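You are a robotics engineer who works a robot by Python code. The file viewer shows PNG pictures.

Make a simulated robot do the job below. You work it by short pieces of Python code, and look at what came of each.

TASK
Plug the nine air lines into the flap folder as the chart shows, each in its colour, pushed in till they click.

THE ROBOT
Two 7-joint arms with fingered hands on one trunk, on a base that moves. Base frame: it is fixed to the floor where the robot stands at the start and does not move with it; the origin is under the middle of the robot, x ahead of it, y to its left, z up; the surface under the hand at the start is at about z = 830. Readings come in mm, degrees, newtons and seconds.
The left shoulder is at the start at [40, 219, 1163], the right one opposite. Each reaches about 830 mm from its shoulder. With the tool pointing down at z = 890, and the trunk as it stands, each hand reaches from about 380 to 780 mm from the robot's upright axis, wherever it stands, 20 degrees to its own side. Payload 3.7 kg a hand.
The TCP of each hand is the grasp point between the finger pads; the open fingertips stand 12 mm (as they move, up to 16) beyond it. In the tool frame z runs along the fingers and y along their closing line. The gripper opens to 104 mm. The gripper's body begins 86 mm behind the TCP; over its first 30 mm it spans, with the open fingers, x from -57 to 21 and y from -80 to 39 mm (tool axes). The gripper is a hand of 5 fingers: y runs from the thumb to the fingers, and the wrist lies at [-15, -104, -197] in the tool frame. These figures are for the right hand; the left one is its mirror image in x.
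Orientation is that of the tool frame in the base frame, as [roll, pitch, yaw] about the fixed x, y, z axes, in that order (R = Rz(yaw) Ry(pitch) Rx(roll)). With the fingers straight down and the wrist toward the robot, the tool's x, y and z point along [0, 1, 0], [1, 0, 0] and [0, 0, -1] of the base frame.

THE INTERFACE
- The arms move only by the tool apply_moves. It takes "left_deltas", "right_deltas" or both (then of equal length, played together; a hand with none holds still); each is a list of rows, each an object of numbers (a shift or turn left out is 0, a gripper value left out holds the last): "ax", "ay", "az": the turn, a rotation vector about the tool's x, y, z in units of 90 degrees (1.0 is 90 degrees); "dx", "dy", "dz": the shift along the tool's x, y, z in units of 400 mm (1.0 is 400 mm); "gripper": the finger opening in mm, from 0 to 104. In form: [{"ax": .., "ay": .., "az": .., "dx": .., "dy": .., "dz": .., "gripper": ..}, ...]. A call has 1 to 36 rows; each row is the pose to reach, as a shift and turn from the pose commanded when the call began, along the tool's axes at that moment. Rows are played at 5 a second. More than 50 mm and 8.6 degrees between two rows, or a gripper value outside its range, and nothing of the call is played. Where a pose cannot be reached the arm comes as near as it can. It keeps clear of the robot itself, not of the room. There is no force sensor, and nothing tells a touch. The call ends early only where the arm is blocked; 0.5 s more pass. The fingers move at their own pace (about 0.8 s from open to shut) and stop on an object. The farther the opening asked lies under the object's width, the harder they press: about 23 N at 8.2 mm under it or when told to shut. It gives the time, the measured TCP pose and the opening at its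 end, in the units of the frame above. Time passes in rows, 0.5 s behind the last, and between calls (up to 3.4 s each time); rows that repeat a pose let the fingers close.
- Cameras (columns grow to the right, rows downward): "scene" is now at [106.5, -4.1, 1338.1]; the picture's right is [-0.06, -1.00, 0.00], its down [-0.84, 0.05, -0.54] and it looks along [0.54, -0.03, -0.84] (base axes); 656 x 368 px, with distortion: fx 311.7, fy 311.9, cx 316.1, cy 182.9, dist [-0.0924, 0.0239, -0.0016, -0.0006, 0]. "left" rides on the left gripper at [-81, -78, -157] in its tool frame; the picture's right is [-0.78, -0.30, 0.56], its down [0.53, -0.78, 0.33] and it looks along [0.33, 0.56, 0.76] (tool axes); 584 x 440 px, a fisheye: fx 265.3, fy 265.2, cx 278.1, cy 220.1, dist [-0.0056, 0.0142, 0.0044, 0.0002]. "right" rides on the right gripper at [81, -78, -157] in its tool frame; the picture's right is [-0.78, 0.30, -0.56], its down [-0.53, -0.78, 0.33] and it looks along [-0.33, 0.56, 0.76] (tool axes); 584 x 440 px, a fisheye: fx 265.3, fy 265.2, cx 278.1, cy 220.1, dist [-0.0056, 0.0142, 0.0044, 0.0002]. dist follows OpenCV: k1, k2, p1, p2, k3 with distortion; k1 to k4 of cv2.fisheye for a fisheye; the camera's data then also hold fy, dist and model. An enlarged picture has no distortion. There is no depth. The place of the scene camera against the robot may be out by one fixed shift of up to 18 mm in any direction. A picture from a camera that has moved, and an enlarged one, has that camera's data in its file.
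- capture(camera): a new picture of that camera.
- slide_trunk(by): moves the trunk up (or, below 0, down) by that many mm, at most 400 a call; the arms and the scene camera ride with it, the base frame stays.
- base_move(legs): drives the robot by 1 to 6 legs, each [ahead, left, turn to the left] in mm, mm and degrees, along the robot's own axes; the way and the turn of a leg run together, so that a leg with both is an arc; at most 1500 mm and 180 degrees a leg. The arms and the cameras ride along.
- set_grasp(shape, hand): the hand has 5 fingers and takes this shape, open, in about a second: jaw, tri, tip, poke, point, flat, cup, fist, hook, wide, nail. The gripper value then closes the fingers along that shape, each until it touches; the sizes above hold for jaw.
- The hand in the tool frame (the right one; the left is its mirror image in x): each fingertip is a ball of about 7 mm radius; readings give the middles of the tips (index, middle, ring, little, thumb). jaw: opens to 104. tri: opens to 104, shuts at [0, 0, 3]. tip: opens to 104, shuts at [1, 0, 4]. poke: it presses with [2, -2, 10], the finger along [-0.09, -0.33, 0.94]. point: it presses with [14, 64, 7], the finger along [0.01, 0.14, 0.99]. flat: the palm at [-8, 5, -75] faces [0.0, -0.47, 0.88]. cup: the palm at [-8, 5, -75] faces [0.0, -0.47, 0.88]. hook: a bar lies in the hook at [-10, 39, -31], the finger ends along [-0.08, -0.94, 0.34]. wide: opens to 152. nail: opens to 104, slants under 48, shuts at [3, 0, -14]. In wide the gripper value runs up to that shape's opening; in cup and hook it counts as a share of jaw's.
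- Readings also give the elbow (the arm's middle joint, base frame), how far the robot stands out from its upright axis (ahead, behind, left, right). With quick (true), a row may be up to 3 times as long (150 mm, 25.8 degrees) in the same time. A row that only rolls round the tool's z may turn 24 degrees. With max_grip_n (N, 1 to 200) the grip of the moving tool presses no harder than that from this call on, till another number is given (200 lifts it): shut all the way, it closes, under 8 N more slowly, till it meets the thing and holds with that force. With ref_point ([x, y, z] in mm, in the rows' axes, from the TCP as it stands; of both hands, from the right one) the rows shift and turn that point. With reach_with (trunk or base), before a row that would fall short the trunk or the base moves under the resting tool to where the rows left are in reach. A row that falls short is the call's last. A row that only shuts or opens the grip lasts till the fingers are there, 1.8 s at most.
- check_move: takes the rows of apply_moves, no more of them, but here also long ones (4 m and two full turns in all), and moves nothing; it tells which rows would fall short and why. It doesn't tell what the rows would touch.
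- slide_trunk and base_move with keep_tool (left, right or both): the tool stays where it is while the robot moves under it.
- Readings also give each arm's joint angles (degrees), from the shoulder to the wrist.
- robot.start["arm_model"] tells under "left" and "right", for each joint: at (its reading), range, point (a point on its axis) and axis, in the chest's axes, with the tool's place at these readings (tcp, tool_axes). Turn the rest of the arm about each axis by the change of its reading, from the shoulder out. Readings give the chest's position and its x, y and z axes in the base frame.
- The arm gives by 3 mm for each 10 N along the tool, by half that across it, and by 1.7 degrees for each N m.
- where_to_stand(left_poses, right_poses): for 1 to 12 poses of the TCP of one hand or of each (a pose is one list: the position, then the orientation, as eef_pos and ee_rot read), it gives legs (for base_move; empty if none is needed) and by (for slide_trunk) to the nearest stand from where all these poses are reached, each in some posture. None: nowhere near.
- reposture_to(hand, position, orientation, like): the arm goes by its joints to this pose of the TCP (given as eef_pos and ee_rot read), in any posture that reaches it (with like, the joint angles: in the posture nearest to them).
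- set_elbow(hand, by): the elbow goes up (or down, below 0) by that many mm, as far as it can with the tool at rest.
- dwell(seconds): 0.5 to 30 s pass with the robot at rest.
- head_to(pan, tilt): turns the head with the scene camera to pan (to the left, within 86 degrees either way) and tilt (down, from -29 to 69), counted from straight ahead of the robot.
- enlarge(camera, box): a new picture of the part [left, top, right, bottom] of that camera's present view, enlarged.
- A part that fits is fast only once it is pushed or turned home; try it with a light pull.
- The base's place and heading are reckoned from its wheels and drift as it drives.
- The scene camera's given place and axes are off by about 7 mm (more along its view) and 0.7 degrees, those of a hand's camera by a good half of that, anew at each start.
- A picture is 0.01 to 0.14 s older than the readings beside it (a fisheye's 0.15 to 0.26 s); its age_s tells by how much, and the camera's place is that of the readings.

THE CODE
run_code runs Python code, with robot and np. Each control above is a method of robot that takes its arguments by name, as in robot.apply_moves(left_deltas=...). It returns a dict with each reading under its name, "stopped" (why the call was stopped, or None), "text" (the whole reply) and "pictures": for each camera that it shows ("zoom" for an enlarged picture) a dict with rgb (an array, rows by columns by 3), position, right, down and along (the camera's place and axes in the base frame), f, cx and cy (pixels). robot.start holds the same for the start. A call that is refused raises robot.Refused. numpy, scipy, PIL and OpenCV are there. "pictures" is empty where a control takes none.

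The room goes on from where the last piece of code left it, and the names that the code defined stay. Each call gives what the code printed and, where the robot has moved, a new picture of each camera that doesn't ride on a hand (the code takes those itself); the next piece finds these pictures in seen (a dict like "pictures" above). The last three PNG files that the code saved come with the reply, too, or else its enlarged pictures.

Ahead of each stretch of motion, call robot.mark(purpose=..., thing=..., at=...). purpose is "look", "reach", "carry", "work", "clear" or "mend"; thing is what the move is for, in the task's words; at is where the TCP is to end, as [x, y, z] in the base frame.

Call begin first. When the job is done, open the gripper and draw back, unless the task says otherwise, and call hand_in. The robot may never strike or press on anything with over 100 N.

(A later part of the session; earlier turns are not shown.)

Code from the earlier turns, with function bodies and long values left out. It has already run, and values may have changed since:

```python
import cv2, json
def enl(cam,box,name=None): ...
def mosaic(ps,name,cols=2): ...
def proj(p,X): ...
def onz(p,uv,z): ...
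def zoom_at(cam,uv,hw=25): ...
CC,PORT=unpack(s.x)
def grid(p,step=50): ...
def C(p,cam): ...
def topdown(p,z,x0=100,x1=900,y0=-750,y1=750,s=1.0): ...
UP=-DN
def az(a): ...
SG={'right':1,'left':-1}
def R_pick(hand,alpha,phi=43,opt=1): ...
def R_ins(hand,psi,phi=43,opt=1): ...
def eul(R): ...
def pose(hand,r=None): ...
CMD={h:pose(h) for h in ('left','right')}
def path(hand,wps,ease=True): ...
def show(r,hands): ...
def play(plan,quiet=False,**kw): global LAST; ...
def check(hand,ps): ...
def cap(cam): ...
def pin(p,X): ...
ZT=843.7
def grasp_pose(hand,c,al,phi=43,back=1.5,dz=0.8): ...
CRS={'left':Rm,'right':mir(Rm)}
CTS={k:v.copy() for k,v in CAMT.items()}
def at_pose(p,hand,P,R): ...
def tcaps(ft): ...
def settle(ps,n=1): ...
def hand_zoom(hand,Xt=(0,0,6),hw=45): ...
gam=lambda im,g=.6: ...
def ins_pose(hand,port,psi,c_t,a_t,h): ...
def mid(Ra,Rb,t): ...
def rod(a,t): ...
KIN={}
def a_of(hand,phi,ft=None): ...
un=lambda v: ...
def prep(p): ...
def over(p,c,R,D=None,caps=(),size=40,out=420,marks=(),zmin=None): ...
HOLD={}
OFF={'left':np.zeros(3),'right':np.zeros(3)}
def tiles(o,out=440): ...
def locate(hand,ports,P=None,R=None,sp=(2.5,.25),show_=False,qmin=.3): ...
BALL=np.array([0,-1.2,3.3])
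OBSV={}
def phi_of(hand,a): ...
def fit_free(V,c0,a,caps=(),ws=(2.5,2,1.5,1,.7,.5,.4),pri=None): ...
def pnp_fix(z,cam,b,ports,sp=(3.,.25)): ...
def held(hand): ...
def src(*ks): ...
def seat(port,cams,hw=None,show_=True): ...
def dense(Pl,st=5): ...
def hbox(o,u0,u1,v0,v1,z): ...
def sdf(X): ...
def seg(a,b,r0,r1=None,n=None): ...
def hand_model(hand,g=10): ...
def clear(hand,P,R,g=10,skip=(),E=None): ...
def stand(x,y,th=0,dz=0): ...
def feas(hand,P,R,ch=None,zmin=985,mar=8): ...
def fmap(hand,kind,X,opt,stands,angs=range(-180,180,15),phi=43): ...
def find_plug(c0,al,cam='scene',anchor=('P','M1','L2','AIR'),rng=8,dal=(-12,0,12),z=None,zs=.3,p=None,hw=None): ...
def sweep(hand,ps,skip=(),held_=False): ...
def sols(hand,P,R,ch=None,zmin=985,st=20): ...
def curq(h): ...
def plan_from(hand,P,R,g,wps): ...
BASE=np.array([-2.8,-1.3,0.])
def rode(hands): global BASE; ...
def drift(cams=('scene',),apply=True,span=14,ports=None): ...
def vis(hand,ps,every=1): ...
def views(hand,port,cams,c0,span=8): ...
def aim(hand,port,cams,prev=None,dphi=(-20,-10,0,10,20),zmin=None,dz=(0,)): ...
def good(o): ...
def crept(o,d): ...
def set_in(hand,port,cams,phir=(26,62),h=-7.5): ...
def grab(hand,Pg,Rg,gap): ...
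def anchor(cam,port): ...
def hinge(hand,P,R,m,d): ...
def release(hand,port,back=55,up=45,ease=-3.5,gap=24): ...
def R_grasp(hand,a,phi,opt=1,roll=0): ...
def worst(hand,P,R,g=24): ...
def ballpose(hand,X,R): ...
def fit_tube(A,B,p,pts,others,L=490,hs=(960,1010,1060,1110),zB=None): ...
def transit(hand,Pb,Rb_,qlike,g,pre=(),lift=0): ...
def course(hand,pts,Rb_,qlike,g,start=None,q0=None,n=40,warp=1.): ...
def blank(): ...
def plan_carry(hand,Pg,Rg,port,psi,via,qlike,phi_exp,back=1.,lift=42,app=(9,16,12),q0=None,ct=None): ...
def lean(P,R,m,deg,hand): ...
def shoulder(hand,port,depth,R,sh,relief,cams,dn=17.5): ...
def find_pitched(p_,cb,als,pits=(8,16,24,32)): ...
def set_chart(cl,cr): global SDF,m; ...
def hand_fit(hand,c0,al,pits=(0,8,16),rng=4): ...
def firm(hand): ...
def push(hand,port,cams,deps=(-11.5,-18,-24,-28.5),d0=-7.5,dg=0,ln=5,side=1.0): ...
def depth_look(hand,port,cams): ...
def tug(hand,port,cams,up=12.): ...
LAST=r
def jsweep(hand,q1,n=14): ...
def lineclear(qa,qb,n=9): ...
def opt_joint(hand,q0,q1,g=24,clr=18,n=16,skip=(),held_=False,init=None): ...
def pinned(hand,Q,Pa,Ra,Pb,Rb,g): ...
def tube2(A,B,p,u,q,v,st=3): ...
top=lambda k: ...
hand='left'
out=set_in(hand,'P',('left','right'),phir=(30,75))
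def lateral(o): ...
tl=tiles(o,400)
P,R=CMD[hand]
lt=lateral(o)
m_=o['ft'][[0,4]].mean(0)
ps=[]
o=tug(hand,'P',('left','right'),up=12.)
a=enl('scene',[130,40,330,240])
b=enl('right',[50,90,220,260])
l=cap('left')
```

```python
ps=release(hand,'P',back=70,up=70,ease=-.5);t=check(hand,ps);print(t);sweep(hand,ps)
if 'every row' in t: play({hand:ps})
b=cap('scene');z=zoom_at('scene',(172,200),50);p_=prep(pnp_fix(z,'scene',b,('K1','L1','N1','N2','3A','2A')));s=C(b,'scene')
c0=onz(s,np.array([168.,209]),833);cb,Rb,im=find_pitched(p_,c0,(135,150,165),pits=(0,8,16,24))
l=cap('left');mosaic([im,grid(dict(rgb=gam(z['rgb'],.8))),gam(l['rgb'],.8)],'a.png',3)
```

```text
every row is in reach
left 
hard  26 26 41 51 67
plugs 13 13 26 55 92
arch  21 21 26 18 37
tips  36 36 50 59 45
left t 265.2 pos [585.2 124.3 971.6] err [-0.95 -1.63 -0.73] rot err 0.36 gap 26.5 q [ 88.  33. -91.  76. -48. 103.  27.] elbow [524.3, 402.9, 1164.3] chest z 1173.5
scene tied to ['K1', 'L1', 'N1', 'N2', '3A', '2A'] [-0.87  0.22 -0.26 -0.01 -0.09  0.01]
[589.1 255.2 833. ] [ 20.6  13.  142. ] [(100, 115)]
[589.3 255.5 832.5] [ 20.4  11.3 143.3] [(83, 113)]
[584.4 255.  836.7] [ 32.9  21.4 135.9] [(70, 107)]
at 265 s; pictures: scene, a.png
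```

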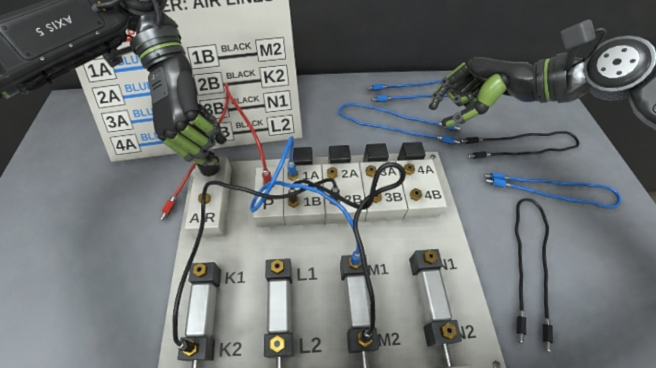

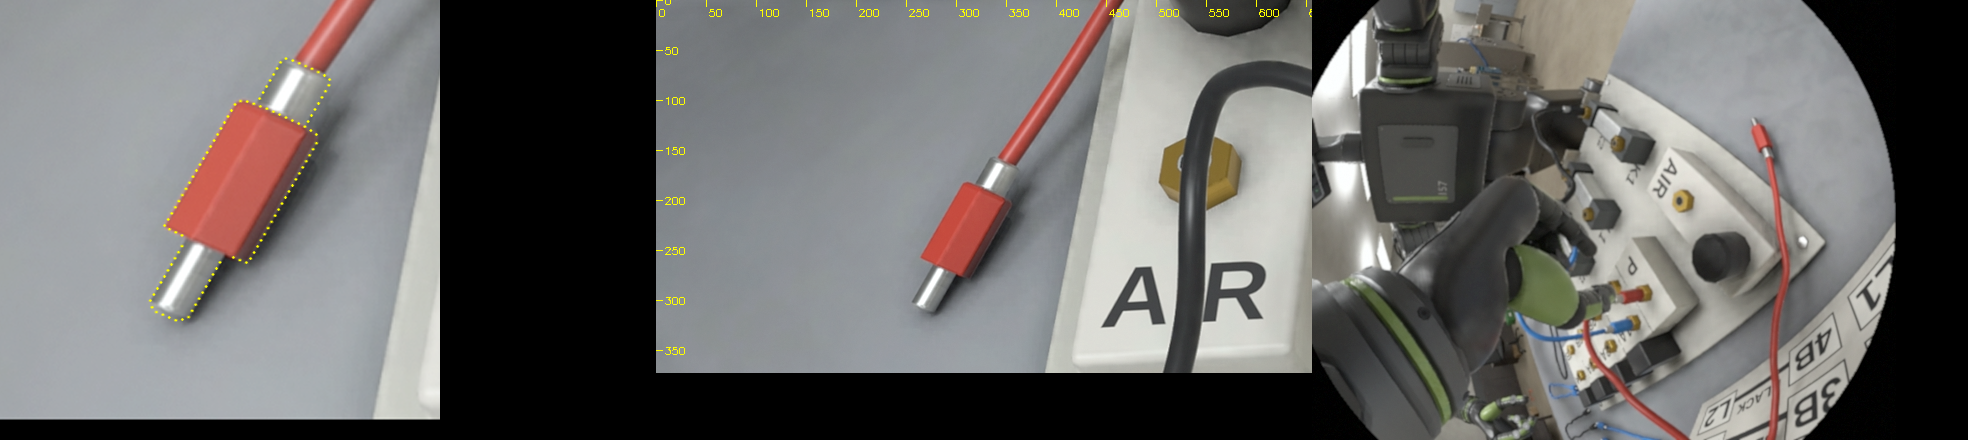

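```python
Pt,Rt=locate('left',['AIR','K1','L1','L2'],sp=(2.5,.25));ph=prep(C(at_pose(hand_zoom(hand,Rt.T@(cb-Pt),40),hand,Pt,Rt),hand))
c,Rr,s_,cost=fit_free([ph,p_],cb,Rb[:,0]);print(c,eul(Rr),cost);cb,Rb=c,Rr;mosaic([over(v,c,Rr,out=400) for v in(ph,p_)],'a.png')
for opt in(1,-1):
  for phi,roll in((15,0),(22,0),(22,10),(30,0),(30,10),(30,18),(38,10),(38,18)):
    Rg=R_grasp(hand,Rb[:,0],phi,opt,roll*opt**0);Pg=cb-Rg@BALL;s_=feas(hand,Pg,Rg,mar=3)
    q=min(s_,key=lambda s:np.abs(s[0]-curq(hand)).sum()) if s_ else None
    print(opt,phi,roll,len(s_),np.round(clear(hand,Pg,Rg,22,E=q[1] if q else None)),q[0].round() if q else '',worst(hand,Pg,Rg,22)[:1],(Pg+Rg@KIN[hand]['wt']).round())
```

```text
hand pose from ['AIR', 'K1', 'L1', 'L2'] [-3.56  0.21  0.91  0.15 -0.2  -0.05] max res 0.4
[589.21 255.1  833.02] [ 14.52  15.7  140.28] [(122, 150), (103, 120)]
1 15 0 18 [  6. 132. 101.   0.] [  86.   55. -111.   88.  -51.   67.   79.] [([-3.0, 40.0, -42.0], 5)] [ 665.  327. 1034.]
1 22 0 18 [  3. 129. 101.   0.] [  84.   50. -109.   82.  -51.   74.   83.] [([-3.0, 40.0, -42.0], 2)] [ 684.  311. 1031.]
1 22 10 20 [ 11. 137. 114.   0.] [ 71.  49. -90.  73. -52.  87.  77.] [([46.0, 30.0, -60.0], 11)] [ 707.  330. 1011.]
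1 30 0 22 [ -2. 127. 103.   0.] [  82.   45. -107.   75.  -51.   81.   87.] [([46.0, 30.0, -60.0], -2)] [ 705.  294. 1024.]
1 30 10 22 [  3. 133. 114.   0.] [  78.   43. -103.   66.  -46.   90.   77.] [([46.0, 30.0, -60.0], 3)] [ 726.  311. 1004.]
1 30 18 17 [  7. 139. 119.   0.] [ 68.  40. -87.  57. -50. 101.  74.] [([46.0, 30.0, -60.0], 6)] [742. 322. 985.]
1 38 10 20 [ -6. 130. 115.   0.] [  76.   37. -101.   57.  -48.   98.   81.] [([46.0, 30.0, -60.0], -5)] [744. 292. 993.]
1 38 18 13 [ -4. 134. 120.   0.] [ 72.  34. -98.  47. -45. 106.  73.] [([15.0, -104.0, -197.0], -4)] [759. 302. 975.]
-1 15 0 10 [ 4. 92. 13.  0.] [  86.   44. -114.  119. -130.   98.  -35.] [([-0.0, -40.0, -42.0], 3)] [ 510.  187. 1033.]
-1 22 0 10 [ 0. 83.  5.  0.] [  85.   41. -112.  115. -124.  101.  -41.] [([-0.0, -40.0, -42.0], 0)] [ 529.  171. 1034.]
-1 22 10 10 [ 10. 108.  40.   0.] [  86.   47. -111.  114. -120.   92.  -50.] [([-0.0, -40.0, -42.0], 9)] [ 548.  200. 1048.]
-1 30 0 8 [-2. 75.  4.  0.] [  84.   38. -110.  108. -119.  105.  -48.] [([-0.0, -40.0, -42.0], -2)] [ 550.  153. 1031.]
-1 30 10 12 [ 7. 97. 37.  0.] [  85.   43. -109.  108. -115.   97.  -56.] [([-0.0, -40.0, -42.0], 6)] [ 568.  181. 1046.]
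-1 30 18 12 [ 12. 115.  63.   0.] [  74.   47.  -93.  107. -117.   99.  -68.] [([-1.0, 26.0, -16.0], 11)] [ 584.  204. 1053.]
-1 38 10 10 [ 4. 89. 39.  0.] [  83.   38. -107.  102. -112.  102.  -63.] [([-0.0, -40.0, -42.0], 3)] [ 587.  162. 1039.]
-1 38 18 12 [ 10. 104.  62.   0.] [  84.   41. -105.  101. -109.   97.  -71.] [([-0.0, -40.0, -42.0], 10)] [ 602.  184. 1047.]
at 265 s; pictures: a.png
```

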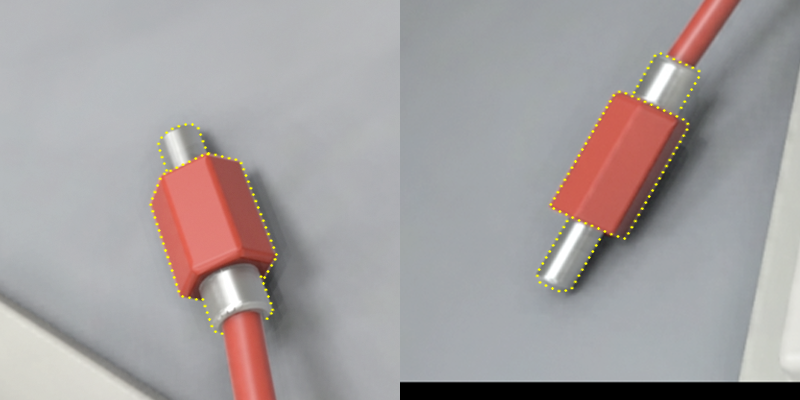

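```python
Rg=R_grasp(hand,Rb[:,0],20,1,8);Pg=cb-Rb[:,0]*1.-Rg@BALL-OFF[hand]
wps=course(hand,[(597,205,950),Pg+[0,4,60]],Rg,[84,50,-108,78,-50,82,78],22)+[(Pg+[0,0,18],Rg,22,20)];ps=settle(path(hand,wps));t=check(hand,ps);print(len(ps),t);sweep(hand,ps)
if 'every row' in t:
    robot.mark(purpose='reach',thing='free plug of the red air line',at=list(Pg));play({hand:ps})
    P,R=CMD[hand];P=P+OFF[hand];ft=np.array(LAST[hand+'_fingertips']);caps=[(P+R@a,P+R@b,r_) for a,b,r_ in tcaps(ft)]
    ph=prep(C(at_pose(hand_zoom(hand,R.T@(cb-P),45),hand,P,R),hand));pri=lambda c_,R_:np.array([(c_[2]-cb[2])/1.,(R_[2,0]-Rb[2,0])/.08])
    c,Rr,s_,cost=max([fit_free([ph],cb+az(140)*i+az(50)*j,Rb[:,0],caps,pri=pri) for i in(-3,0,3) for j in(-3,0,3)],key=lambda x:x[2]);print(c,eul(Rr),cost)
    mosaic([over(ph,c,Rr,caps=caps,out=440,size=36)],'a.png',1)
else: blank()
```

```text
q [ 87.  33. -90.  75. -48. 104.  27.] -> [  89.   53. -107.   81.  -43.   82.   78.]
13 every row is in reach
left 
hard  62 59 54 52 52 55 60 59 50 37 21 12 12
plugs 99 99 99 99 99 99 99 99 99 99 99 99 99
arch  42 49 56 63 68 71 75 79 84 91 96 99 99
tips  48 54 61 69 78 88 97 99 99 99 99 99 99
left t 268.8 pos [590.8 253.3 853. ] err [ 0.27  0.34 -0.51] rot err 0.59 gap 23.2 q [  82.   51. -104.   78.  -46.   80.   77.] elbow [477.0, 488.2, 1139.6] chest z 1174.2
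[591.41 255.99 832.31] [ 15.8   16.36 141.08] [(147, 197)]
at 269 s; pictures: scene, a.png
```

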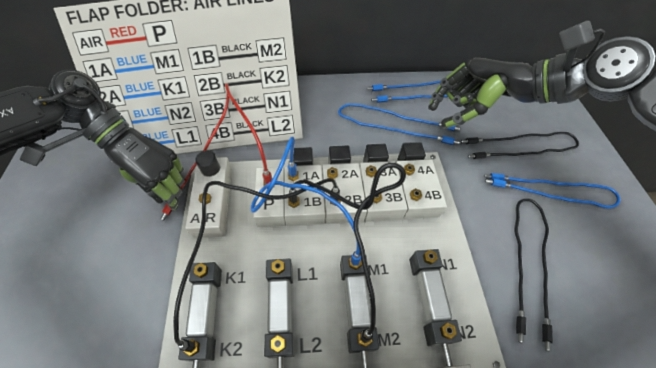

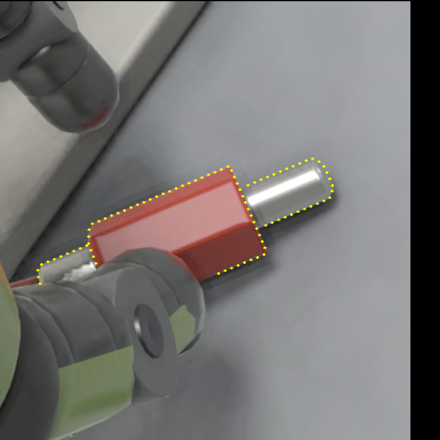

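```python
cb=np.array([591.2,255.9,832.0]);Pg=cb-az(141)*1.5-Rg@BALL-OFF[hand]
Ra=R_pick(hand,130,16);Re=R_pick(hand,115,40)
drag=settle(plan_from(hand,Pg,Rg,0,[(ballpose(hand,[570,288,832],Ra),Ra,0,20),(ballpose(hand,[548,330,830.6],Re),Re,0,20)]))
ps=path(hand,[(Pg+[0,0,7],Rg,22,14),(Pg,Rg,22,4)]);ps+=[ps[-1],(Pg,Rg,0),(Pg,Rg,0)]
t=check(hand,ps+drag);print(len(drag),t);sweep(hand,drag)
if 'every row' in t:
    play({hand:ps},max_grip_n=8);print(np.array(LAST['left_fingertips'])[[0,4]])
    if held(hand):
        robot.mark(purpose='carry',thing='free plug of the red air line, clear of the AIR block',at=list(drag[-1][0]));play({hand:drag})
        c,Rr,im=hand_fit(hand,drag[-1][0]+OFF[hand]+Re@BALL+az(115)*2,115,pits=(0,8),rng=3);print(np.array(LAST['left_fingertips'])[[0,4]]);mosaic([im],'a.png',1)
```

```text
7 every row is in reach
left 
hard  7 4 8 9 10 8 8
plugs 99 99 99 99 99 99 99
arch  99 99 99 99 99 99 99
tips  99 99 99 99 99 99 99
left t 271.4 pos [592.4 255.2 834.7] err [-0.54  1.76  0.48] rot err 0.59 gap 10.2 q [  79.   50. -104.   76.  -47.   79.   75.] elbow [478.8, 484.9, 1130.7] chest z 1174.2
[[ -0.9  11.3   4.1]
 [ -0.2 -12.3   2.8]]
left t 273.2 pos [549.8 328.  832.5] err [1.09 1.23 0.57] rot err 0.54 gap 10.2 q [  83.   34. -120.   70.  -59.  104.   81.] elbow [517.5, 409.4, 1135.3] chest z 1174.6
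plug seen [547.8 331.1 830.7] [ 39.   -4.2 115.3] [(78, 181)] from the pinch (tool) [-0.9 -0.3  0.6]
[[ -0.9  11.3   4.1]
 [ -0.2 -12.3   2.8]]
at 273 s; pictures: scene, a.png
```

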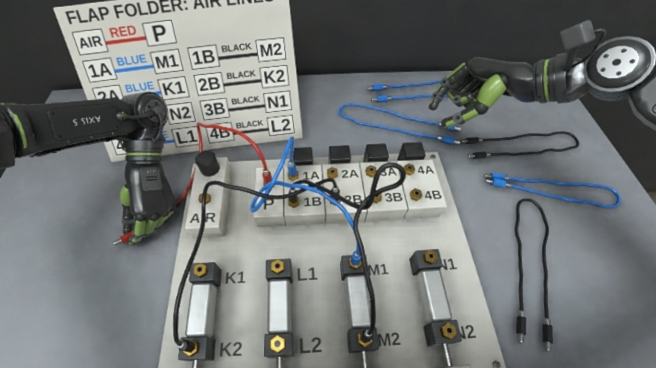

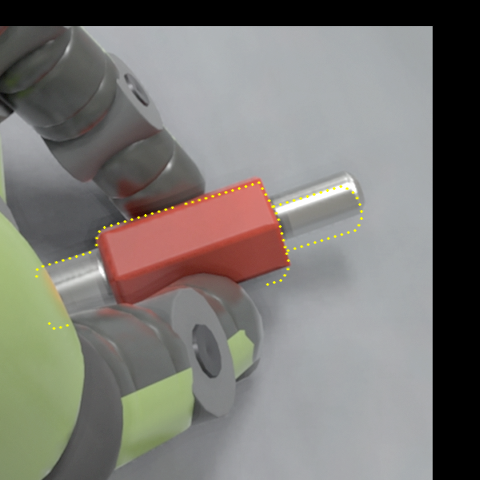

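```python
def held_fit(hand,cams=('scene',),phis=(20,28,36,44,52)):
    P,R=CMD[hand];P=P+OFF[hand];ft=np.array(LAST[hand+'_fingertips']);caps=[(P+R@a,P+R@b,r_) for a,b,r_ in tcaps(ft)];m=ft[[0,4]].mean(0)
    ph=prep(C(at_pose(hand_zoom(hand,(0,0,6),45),hand,P,R),hand));pri=lambda c_,R_:np.cross(c_-P-R@m,R_[:,0])/1.2
    c,Rr,s_,cost=max([fit_free([ph],P+R@(m+a_of(hand,f)*i),R@a_of(hand,f),caps,pri=pri) for f in phis for i in(0,4)],key=lambda x:x[2])
    ct,at=R.T@(c-P),R.T@Rr[:,0];print('held',ct.round(1),at.round(2),'phi %.1f'%phi_of(hand,at),'along %.1f'%((ct-m)@at),cost);return ct,at,over(ph,c,Rr,caps=caps,out=440,size=36)
ct,at,im=held_fit(hand);mosaic([im],'a.png',1)
for phi in(15,22,30): fmap('left','ins',PORT['AIR'],1,[(136,99,-12.2)],angs=range(-110,-50,10),phi=phi)
```

```text
held [-1.  -0.8  4.2] [-0.83  0.01  0.55] phi 33.4 along 0.8 [(122, 197)]
left ins [560. 174. 885.] A
                 -110 -100  -90  -80  -70  -60
(136, 99, -12.2)    4    6    7    7    6    6
hard               12   13   12   12   12   13
plugs              99   99   99   99   99   99
arch               77   70   62   53   44   34
arch len            0    0    0    0    0    0
left ins [560. 174. 885.] A
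                 -110 -100  -90  -80  -70  -60
(136, 99, -12.2)    6    7    7    6    7    8
hard               11   14   14   13   14   14
plugs              99   99   99   99   99   99
arch               69   62   54   46   38   29
arch len            0    0    0    0    0    0
left ins [560. 174. 885.] A
                 -110 -100  -90  -80  -70  -60
(136, 99, -12.2)    5    7    8    8    9    8
hard               10   16   15   15   15   16
plugs              99   99   99   99   99   99
arch               59   52   45   38   30   23
arch len            0    0    0    0    0    0
at 273 s; pictures: a.png
```

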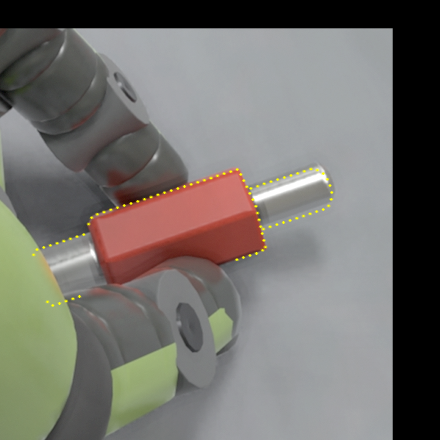

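```python
P,R=CMD[hand];HOLD[hand]=(ct,a_of(hand,32));Ph,Rh=ins_pose(hand,'AIR',-75,*HOLD[hand],12);Ph=Ph-OFF[hand]
wps=[(P+[0,0,14],R,0,14),(P+[0,-6,55],mid(R,Rh,.15),0,35),(np.array([550,265,930.]),mid(R,Rh,.55),0),(Ph+[-3,22,14],Rh,0),(Ph,Rh,0,9)]
cps=[(P,R,0)]+settle(path(hand,wps));t=check(hand,cps);print(len(cps),t);sweep(hand,cps,held_=True);anchor('right','AIR');anchor('scene','AIR')
if 'every row' in t:
    robot.mark(purpose='carry',thing='red air line plug to port AIR',at=list(Ph));play({hand:cps},max_grip_n=200)
    out=set_in(hand,'AIR',('left','right'),phir=(14,75));mosaic(sum([tiles(o,400) for o in out],[]),'a.png',2)
else: blank()
```

```text
19 every row is in reach
left 
hard  8 15 28 49 61 75 78 77 78 75 71 68 66 64 59 53 46 39 39
plugs 99 99 99 99 99 99 99 99 99 99 99 99 99 99 99 99 99 99 99
arch  99 99 94 88 85 81 76 74 75 74 73 72 71 64 56 52 46 38 38
tips  99 99 99 99 99 99 99 99 99 98 89 81 73 66 58 56 54 54 54
right AIR 0.95 [-3.8  0.4 -0.7]
scene AIR 0.64 [0.1 0.1 0.1]
left t 277.5 pos [558.1 174.7 923.1] err [-1.65 -0.75 -2.25] rot err 0.83 gap 8.5 q [ 74.  66. -94. 100. -31.  64.  14.] elbow [417.0, 552.2, 1129.1] chest z 1174.3
t 277.5 tip [-4.5  3.1 11. ] tilt 9.7 phi 22.3 ct [-0.9  1.   5.9] ay -0.02 [(105, 171), (54, 84)] q [0.52 0.95] sh [-2.5  0.5 -0.6] tips [ -0.9  11.3   4.1  -0.9 -11.5   1.5] (3.2+0.3 s)
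t 279.0 tip [ 0.7 -0.4  3.5] tilt 1.6 phi 23.8 ct [-1.1  0.8  5.5] ay -0.01 [(102, 157), (71, 90)] q [0.43 0.78] sh [-1.8  0.3 -0.5] tips [ -0.9  11.3   4.1  -0.9 -11.5   1.5] (3.3+0.1 s)
left t 280.3 pos [562.2 178.4 906.8] err [-0.43 -0.01  0.49] rot err 0.48 gap 8.4 q [ 65.  65. -91.  95. -23.  66.  -2.] elbow [409.8, 549.9, 1111.0] chest z 1174.9
t 280.3 tip [-0.  -0.8 -3.8] tilt 1.6 phi 23.6 ct [-0.2  1.3  6.6] ay -0.03 [(97, 149), (61, 78)] q [0.31 0.67] sh [-2.2  0.2  2.8] tips [ -0.9  11.3   4.1   1.  -11.2   2. ] (3.2+0.2 s)
at 280 s; pictures: scene, a.png
```

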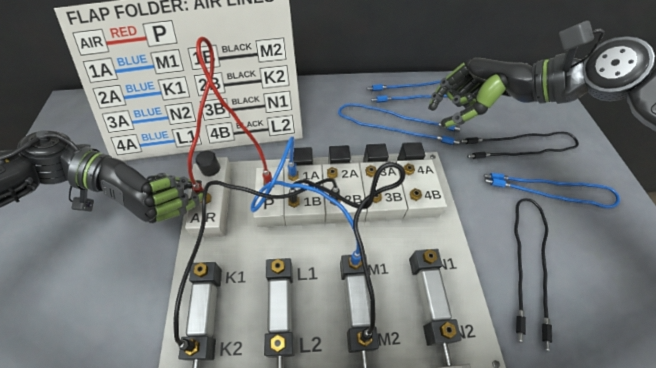

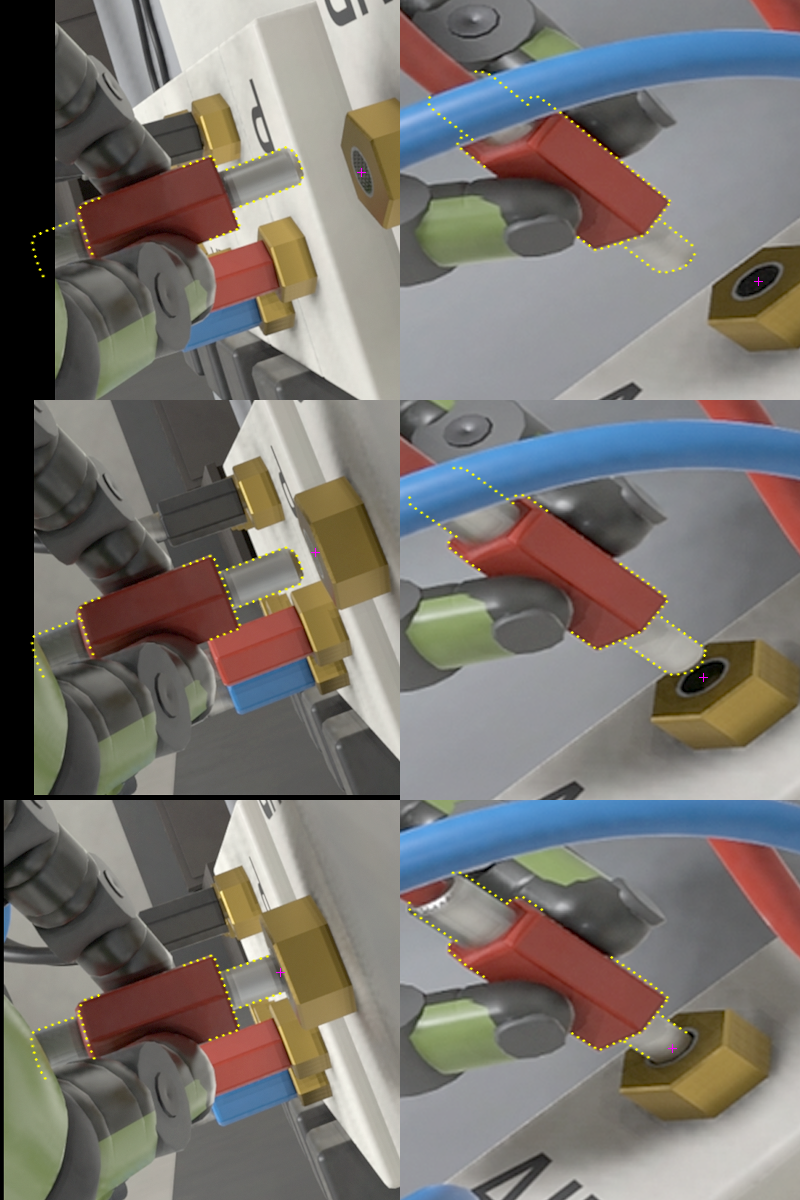

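```python
o=push(hand,'AIR',('left','right'),deps=(-9,-12,-17.5,-23,-28),dg=12,ln=4,side=.5);tl=tiles(o,400)
if o['tip'][2]<-12.9: o=tug(hand,'AIR',('left','right'),up=13.);tl+=tiles(o,400)
mosaic(tl,'a.png',4)
```

```text
left t 282.0 pos [563.3 177.4 894.1] err [-0.01 -0.89  7.73] rot err 0.50 gap 8.1 q [ 70.  62. -94.  92. -29.  68.  12.] elbow [432.0, 539.2, 1119.3] chest z 1175.5
depth -13.1 axis [ 0.02  0.04 -1.  ] [(82, 134), (39, 56)] q [0.25 0.43] tips [ -1.3  12.3   4.2   5.  -10.2   2.1] along [3.8, -0.0] phi 32
left t 282.7 pos [563.9 176.7 896.2] err [ 0.59 -1.59 -3.17] rot err 0.75 gap 8.0 q [ 70.  62. -94.  94. -29.  68.  14.] elbow [429.3, 538.3, 1117.8] chest z 1174.0
depth -11.8 axis [ 0.03  0.13 -0.99] [(48, 59)] q [0.25 0.45] tips [ -1.8  11.1   3.3   3.1 -10.1   2. ] along [4.2, 2.5] phi 28
at 283 s; pictures: scene, a.png
```

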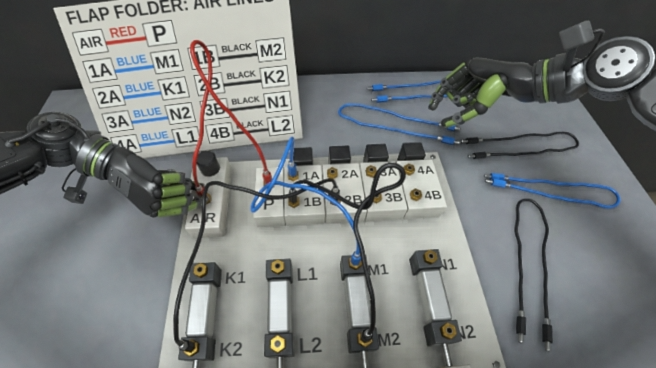

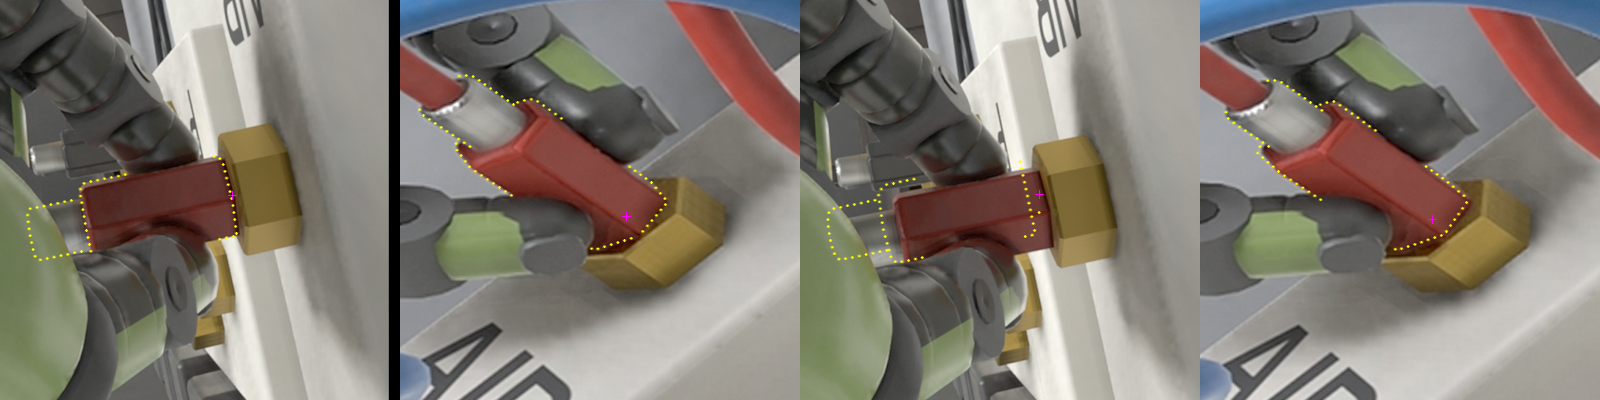

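```python
ps=release(hand,'AIR',back=70,up=60,ease=-2.);P,R,_=ps[-1];Ro=R_ins('left',-72,52)
ps+=plan_from(hand,P,R,24,[(np.array([470,270,1040.]),Ro,24)]);t=check(hand,ps);print(t);sweep(hand,ps)
if 'every row' in t: play({hand:ps})
b=cap('scene');s=C(b,'scene');z=enl('scene',[330,70,656,368]);td=topdown(s,826,x0=130,x1=900,y0=-680,y1=-60,s=1.)
mosaic([td,gam(cap('left')['rgb'],.8)],'a.png')
```

```text
every row is in reach
left 
hard  21 21 34 60 93 99 99 99
plugs 13 13 26 52 86 99 99 99
arch  39 39 55 70 91 98 99 99
tips  72 72 69 68 82 86 97 99
left t 284.8 pos [ 469.2  269.3 1038.7] err [-0.8 -0.7 -1.3] rot err 0.54 gap 25.3 q [ 88.  87. -82. 122. -38.  82.  52.] elbow [322.0, 606.6, 1177.7] chest z 1174.3
at 285 s; pictures: scene, a.png
```

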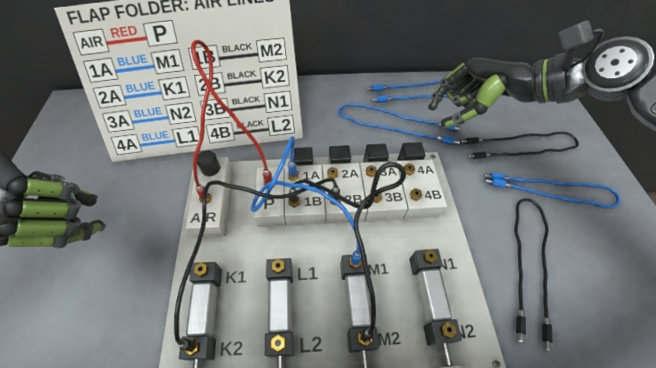

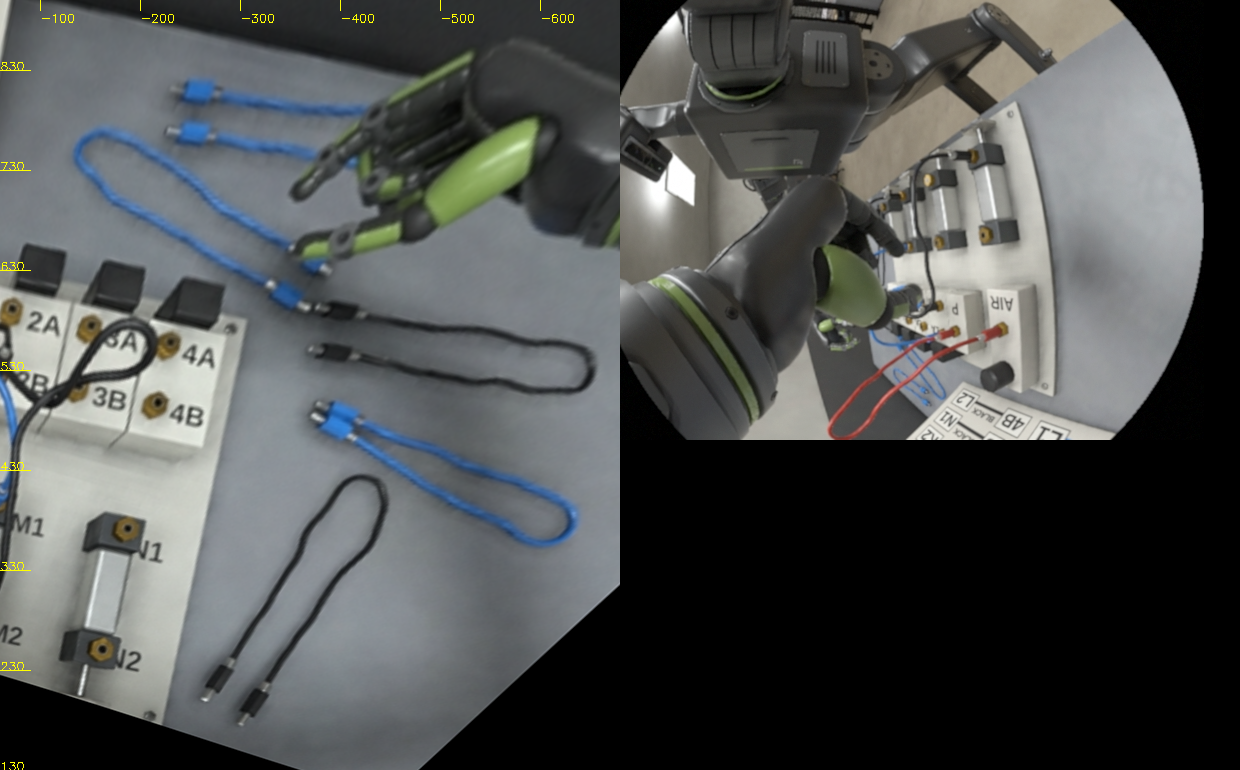

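```python
hand='right';cb,Rb,im,p_=find_plug((766,-255),88,anchor=('2A','3A','4A','4B','N1','K1'),rng=8);c2,R2_,im2,_=find_plug((808,-258),88,p=p_,rng=8);mosaic([im,im2],'a.png')
SS=[(136,99,-12.2),(136,99,0),(130,60,0)]
for st in SS:
    for phi in(36,42):
        Pg,Rg=grasp_pose(hand,cb,eul(Rb)[2],phi);s_=feas(hand,Pg,Rg,stand(*st),mar=3);print(st,phi,len(s_),[s[0].round().tolist() for s in s_[:1]],np.linalg.norm(Pg+Rg@KIN[hand]['wt']-stand(*st)[0]-stand(*st)[1]@KIN[hand]['S']).round())
fmap('right','ins',PORT['2A'],1,SS[:2],angs=range(30,140,10),phi=42);fmap('right','ins',PORT['K1'],1,SS[:2],angs=range(-30,130,15),phi=42)
```

```text
scene tied to ['2A', '3A', '4A', '4B', 'N1', 'K1'] [-0.63  0.32 -0.1  -0.03 -0.05  0.01]
plug [ 760.7 -250.1  830.1] az 83.7 pitch -0.3 [(77, 88)]
plug [ 802.5 -254.8  830.1] az 83.9 pitch -0.4 [(77, 84)]
(136, 99, -12.2) 36 48 [[65.0, 24.0, -61.0, 28.0, 109.0, -48.0, -15.0]] 602.0
(136, 99, -12.2) 42 0 [] 611.0
(136, 99, 0) 36 29 [[50.0, 48.0, -50.0, 53.0, 102.0, -43.0, -1.0]] 563.0
(136, 99, 0) 42 32 [[50.0, 46.0, -49.0, 48.0, 112.0, -45.0, -9.0]] 573.0
(130, 60, 0) 36 27 [[51.0, 46.0, -52.0, 58.0, 96.0, -40.0, 7.0]] 552.0
(130, 60, 0) 42 28 [[50.0, 45.0, -51.0, 54.0, 107.0, -41.0, -1.0]] 561.0
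right ins [552. -58. 885.] A
                   30   40   50   60   70   80   90  100  110  120  130
(136, 99, -12.2)   11   12   14   14   13   11    6    3    0    0    0
(136, 99, 0)       12   11   11   11   13   13    7    5    3    2    0
hard               19   18   17   14   12   11   11   10   10   10   10
plugs             -11   -8    0    7   15   21   26   30   34   39   43
arch               -6   -3    4   12   17   23   27   32   36   40   44
arch len           25   10    0    0    0    0    0    0    0    0    0
right ins [431. 191. 885.] A
                  -30  -15    0   15   30   45   60   75   90  105  120
(136, 99, -12.2)    0    4    6    7   11   15   14   13   15   14    7
(136, 99, 0)        0    5    7    0    8   11   13   12   13   15   13
hard               18   18   18   19   19   19   19   19   18   19   18
plugs              29   29   25   28   35   27   22   28    1    5   15
arch               -4  -11  -16  -14   -8   -7   -7  -23  -31  -26  -18
arch len           30   45   60   75   50   50   80   99   99   99   99
at 285 s; pictures: a.png
```

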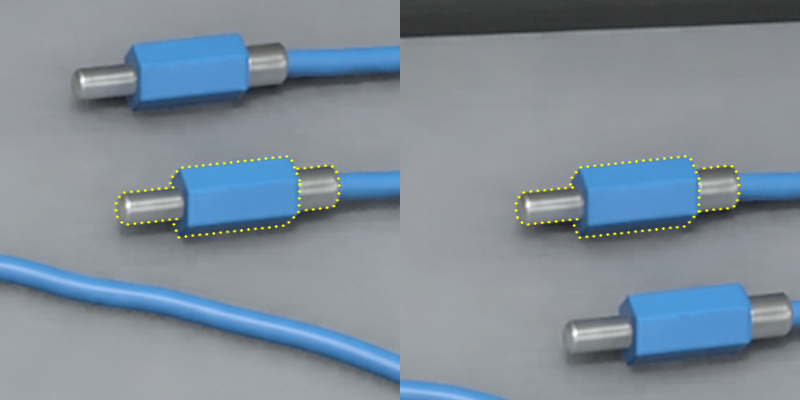

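```python
def drive(legs,keep=None):
    global LAST,BASE
    pre={h:pose(h) for h in CMD};h0=LAST['robot x, y, heading'][2];r=robot.base_move(legs=legs,**({'keep_tool':keep} if keep else {}));LAST=r;BASE=np.array(r['robot x, y, heading']);print('base',BASE,r['chest position'],r['stopped'])
    Q=rod(UP,np.radians(BASE[2]-h0))
    for h in CMD:
        if keep in(h,'both'): continue
        P,R=CMD[h];CMD[h]=(pose(h)[0]-Q@(pre[h][0]-P),Q@R);OFF[h]=Q@OFF[h]
    show(r,list(CMD));T=drift(('scene',))
    for cam in('left','right'): OBSV[cam]=cap(cam)
    return T
hand='right';Pg,Rg=grasp_pose(hand,cb,eul(Rb)[2],42)
robot.mark(purpose='reach',thing='blue air line plug for 2A',at=list(Pg))
Tw=drive([[0,0,12]])
Pt,Rt=locate('right',['2A','3A','3B','4B','N1','L1','K1','P'],sp=(4,.3));print(Pt-CMD[hand][0])
cb,Rb,im,p_=find_plug(Tw(cb),84,anchor=('2A','3A','4A','4B','N1','K1'),rng=4);mosaic([im],'a.png',1)
```

```text
base [134.6  99.9  -0.2] [137.1, 98.8, 1174.3] None
left t 286.1 pos [ 429.6  333.4 1039.3] err [-0.64 -0.85 -1.3 ] rot err 0.26 gap 25.3 q [ 88.  87. -82. 122. -38.  82.  52.] elbow [217.2, 634.1, 1175.3] chest z 1174.3
right t 286.1 pos [ 610.6 -146.7  985.8] err [0.47 0.2  0.1 ] rot err 0.31 gap 25.0 q [ 62.  74. -66. 101. 118. -44.  10.] elbow [267.9, -417.0, 1136.8] chest z 1174.3
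drift [ 2.12 -0.39 -0.04 -0.21] {'2As': np.float64(0.1), '3As': np.float64(0.1), '4As': np.float64(0.0), '4Bs': np.float64(0.1), 'K1s': np.float64(0.1), 'L1s': np.float64(0.0), 'L2s': np.float64(0.1), 'N1s': np.float64(0.1)}
hand pose from ['2A', '3A', '3B', '4B', 'L1', 'K1'] [ 0.85  2.49  1.    0.01 -0.01 -0.19] max res 0.3
[0.85 2.49 1.  ]
scene tied to ['2A', '3A', '4A', '4B', 'N1', 'K1'] [-0.37  0.19 -0.2  -0.02 -0.05 -0.  ]
plug [ 762.3 -251.7  830.1] az 83.1 pitch -0.0 [(62, 92)]
at 286 s; pictures: scene, a.png
```

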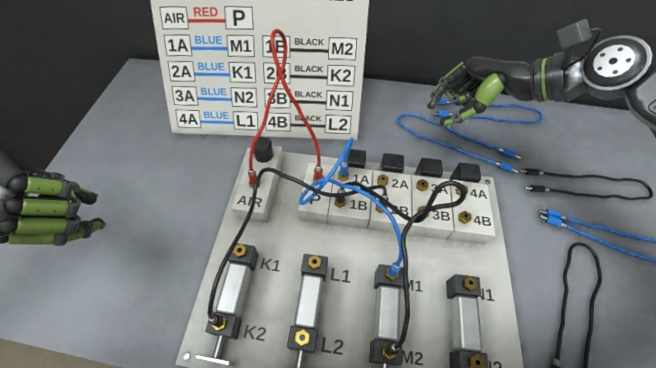

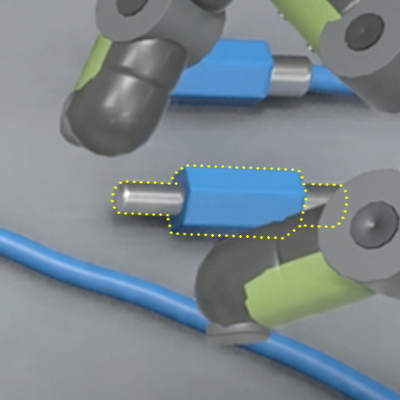

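```python
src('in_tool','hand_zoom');print(CTS,CRS)
ims=[]
for h in('left','right'):
    ft=np.array(LAST[h+'_fingertips']);p=prep(C(at_pose(hand_zoom(h,(0,0,0),45),h,np.zeros(3),np.eye(3)),h));print(h,ft[[0,4]],p['position'],p['f'])
    # common mirrored virtual view
    pos=np.array([SG[h]*81.,-78,-157]);al_=un(np.array([0,0,0.])-pos);dn_=un(np.array([0,-1.,0])-al_*(al_@[0,-1,0]));rt=np.cross(dn_,al_)*(-SG[h])
    u,v=np.meshgrid(np.linspace(-40,40,560),np.linspace(-40,40,560));X=u.reshape(-1,1)*rt+v.reshape(-1,1)*dn_;uv=pin(p,X).reshape(560,560,2).astype(np.float32);im=gam(cv2.remap(p['rgb'],uv[...,0],uv[...,1],cv2.INTER_CUBIC),.7)
    for t in ft[[0,4]]:
        d=t-p['position'];x=p['position']+d*(-(p['position']@al_)/(d@al_));cv2.circle(im,(int((x@rt+40)*7),int((x@dn_+40)*7)),49,(255,0,255),1)
    ims.append(im)
mosaic(ims,'a.png')
```

```text
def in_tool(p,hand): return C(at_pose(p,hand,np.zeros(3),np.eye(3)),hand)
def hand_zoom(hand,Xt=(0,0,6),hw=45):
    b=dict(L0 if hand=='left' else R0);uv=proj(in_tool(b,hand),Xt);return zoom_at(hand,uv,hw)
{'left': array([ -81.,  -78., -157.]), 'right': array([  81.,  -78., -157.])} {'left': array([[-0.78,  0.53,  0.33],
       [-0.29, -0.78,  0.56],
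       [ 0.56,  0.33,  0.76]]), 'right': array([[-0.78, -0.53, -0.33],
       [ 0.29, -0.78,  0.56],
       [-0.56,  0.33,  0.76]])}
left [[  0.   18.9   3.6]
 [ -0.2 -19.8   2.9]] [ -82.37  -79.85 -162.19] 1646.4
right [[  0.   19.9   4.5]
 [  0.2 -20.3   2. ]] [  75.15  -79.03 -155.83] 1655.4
at 286 s; pictures: a.png
```

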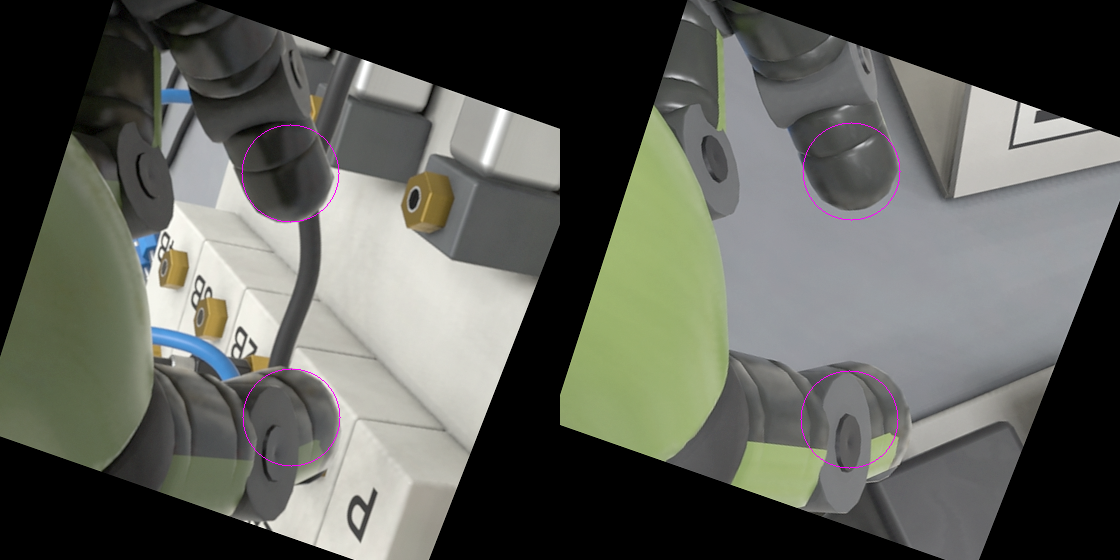

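```python
hand='right';delta=-(1.1*rt-1.2*dn_);CC['right'][:3]+=CRS['right'].T@delta;print(delta)
Pt,Rt=locate('right',['2A','3A','3B','4B','L1','K1'],sp=(4,.3));OFF['right']=(Pt-CMD[hand][0])*[1,.8,1];print(OFF)
Pg,Rg=grasp_pose(hand,cb,83.4,42,back=1.5,dz=0.);Pg=Pg-OFF[hand]
ps=settle(path(hand,[(np.array([715,-225,935.]),Rg,24),(Pg+[0,0,52],Rg,24),(Pg+[0,0,20],Rg,24,18)]));t=check(hand,ps);print(t);sweep(hand,ps)
if 'every row' in t:
    play({hand:ps});c,Rr,im=hand_fit(hand,cb,83.4,pits=(0,));mosaic([im,gam(zoom_at('scene',proj(C(cap('scene'),'scene'),cb),45)['rgb'],.8)],'a.png')
else: blank()
```

```text
[-1.2  -1.1  -0.07]
hand pose from ['2A', '3A', '3B', '4B', 'L1', 'K1'] [ 1.77  3.68  1.67 -0.01  0.04 -0.19] max res 0.4
{'left': array([-1.05,  0.6 ,  1.2 ]), 'right': array([1.77, 2.94, 1.67])}
every row is in reach
right 
hard  89 88 99 97 68 50 33 33
plugs 99 99 99 99 99 99 99 99
arch  99 99 99 99 99 99 99 99
tips  99 99 99 99 99 99 99 99
right t 288.9 pos [ 762.4 -259.4  851.5] err [ 1.15 -0.91  0.59] rot err 0.22 gap 24.6 q [ 55.  50. -61.  50. 121. -41.  -9.] elbow [355.5, -351.5, 1060.9] chest z 1175.7
plug seen [ 762.2 -250.4  831. ] [-1.2  2.7 82.2] [(119, 157)] from the pinch (tool) [-10.7  -0.2  16.1]
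at 289 s; pictures: scene, a.png
```

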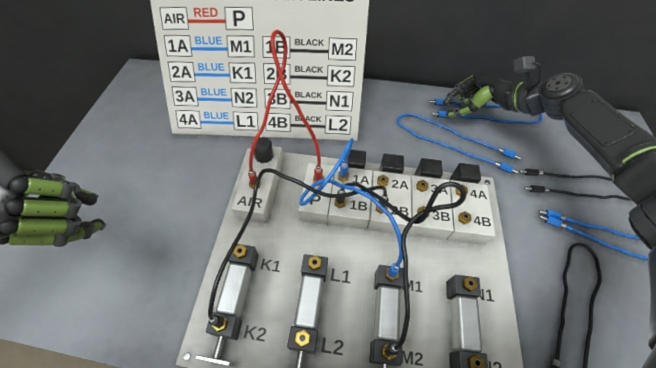

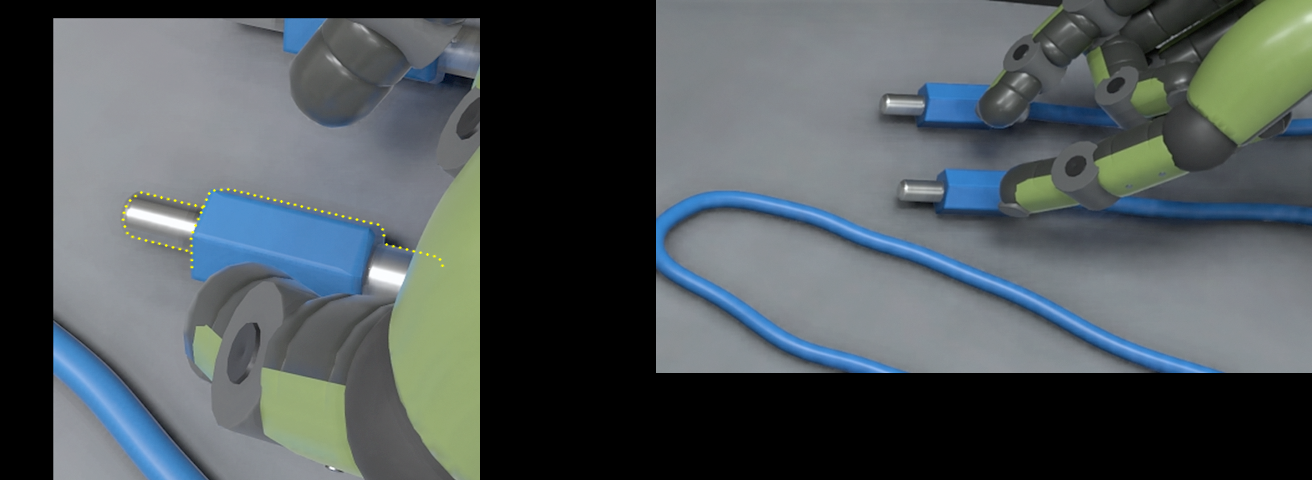

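```python
def plan_carry(hand,Pg,Rg,port,psi,via,qlike,phi_exp,back=1.,lift=42,app=(9,16,12),q0=None,ct=None,warp=1.):
    a0=a_of(hand,phi_exp);HOLD[hand]=(BALL+a0*back if ct is None else ct,a0)
    Ph,Rh=ins_pose(hand,port,psi,*HOLD[hand],12);Ph=Ph-OFF[hand];Pl=Pg+(lift if np.ndim(lift) else [0,0,lift])
    wps=[(Pg+[0,0,12],Rg,0,12),(Pl,Rg,0,30)]+course(hand,list(via)+[Ph+app],Rh,qlike,0,start=(Pl,Rg),q0=q0,warp=warp)+[(Ph,Rh,0,9)]
    cps=settle(plan_from(hand,Pg,Rg,0,wps));t=check(hand,cps[::2]+cps[-1:] if len(cps)>36 else cps);print(len(cps),t);sweep(hand,cps,held_=True)
    return cps,'every row' in t
cb=np.array([762.2,-250.6,ZT]);Pg,Rg=grasp_pose(hand,cb,82.8,42,back=1.5,dz=-.6);Pg=Pg-OFF[hand]
Ri=R_ins(hand,88,42);sols(hand,PORT['2A']+[0,0,50]-Ri@BALL,Ri)
cps,ok=plan_carry(hand,Pg,Rg,'2A',88,[(640,-215,935),(580,-140,950)],[85,20,-100,65,-25,85,10],40,back=1.5,lift=(-35,8,50),app=(2,-20,12),warp=.75);vis(hand,cps,4)
for cam in('scene','left'): anchor(cam,'2A')
blank()
```

```text
[  62.   45.  -63.   80.  127. -103. -157.] [ 389. -330. 1072.]
   [  79.   47.  -91.   80.  141.  -94. -166.] [ 399. -340. 1133.]
   [ 62.  45. -63.  80. -53. 103.  23.] [ 389. -330. 1072.]
   [ 79.  47. -91.  80. -39.  94.  14.] [ 399. -340. 1133.]
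   [  96.   44. -119.   80.  -24.   86.    3.] [ 413. -329. 1193.]
q [ 52.  60. -61.  69. 116. -37.   3.] -> [  85.   49. -101.   78.  -33.   94.    6.]
35 every row is in reach
right 
hard  24 45 66 76 73 64 57 52 48 46 44 43 42 41 33 20 11 6 9 18 23 24 29 36 45 50 50 50 51 53 52 48 43 39 39
plugs 99 99 99 99 99 99 99 99 99 99 99 99 99 99 99 99 99 99 99 99 99 94 90 86 82 77 71 66 61 57 52 45 38 32 32
arch  99 99 99 99 99 99 99 99 90 82 84 93 99 99 99 99 99 99 99 99 99 99 95 91 86 80 75 70 65 60 55 48 40 32 32
tips  99 99 99 99 99 99 99 99 99 99 99 99 99 99 99 99 99 99 99 99 99 99 98 91 85 78 72 66 60 53 47 41 34 29 29
[ 761. -257.  842.] rear az -97 el -2 wrist [ 640. -386.  979.] cam [ 678. -292. 1013.]
[ 691. -240.  904.] rear az -99 el 9 wrist [ 542. -335. 1041.] cam [ 578. -235. 1060.]
[ 653. -224.  928.] rear az -104 el 25 wrist [ 461. -285. 1025.] cam [ 489. -182. 1020.]
[ 625. -202.  942.] rear az -109 el 34 wrist [ 419. -281.  978.] cam [ 433. -178.  951.]
[ 603. -175.  949.] rear az -111 el 41 wrist [ 424. -310.  943.] cam [ 422. -216.  893.]
[ 585. -149.  951.] rear az -108 el 49 wrist [ 473. -342.  945.] cam [ 455. -267.  871.]
[ 571. -123.  947.] rear az -103 el 62 wrist [ 547. -342.  986.] cam [ 517. -300.  892.]
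[559. -98. 941.] rear az -97 el 78 wrist [ 620. -287. 1045.] cam [ 588. -289.  942.]
[552. -72. 930.] rear az 43 el nan wrist [ 651. -217. 1068.] cam [ 624. -247.  969.]
scene 2A 0.84 [0.1 0.  0. ]
left 2A 0.0 [4.  0.5 1.1]
at 289 s; pictures: scene, a.png
```

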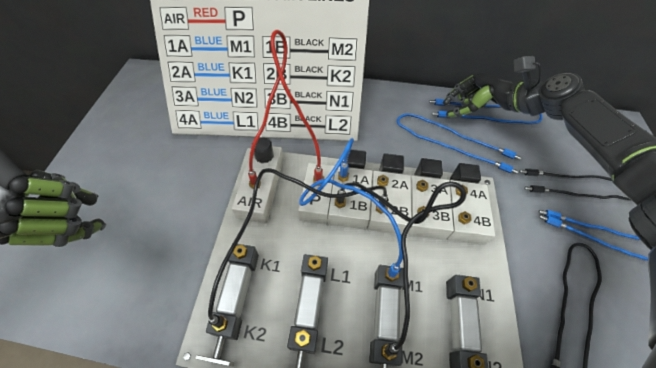

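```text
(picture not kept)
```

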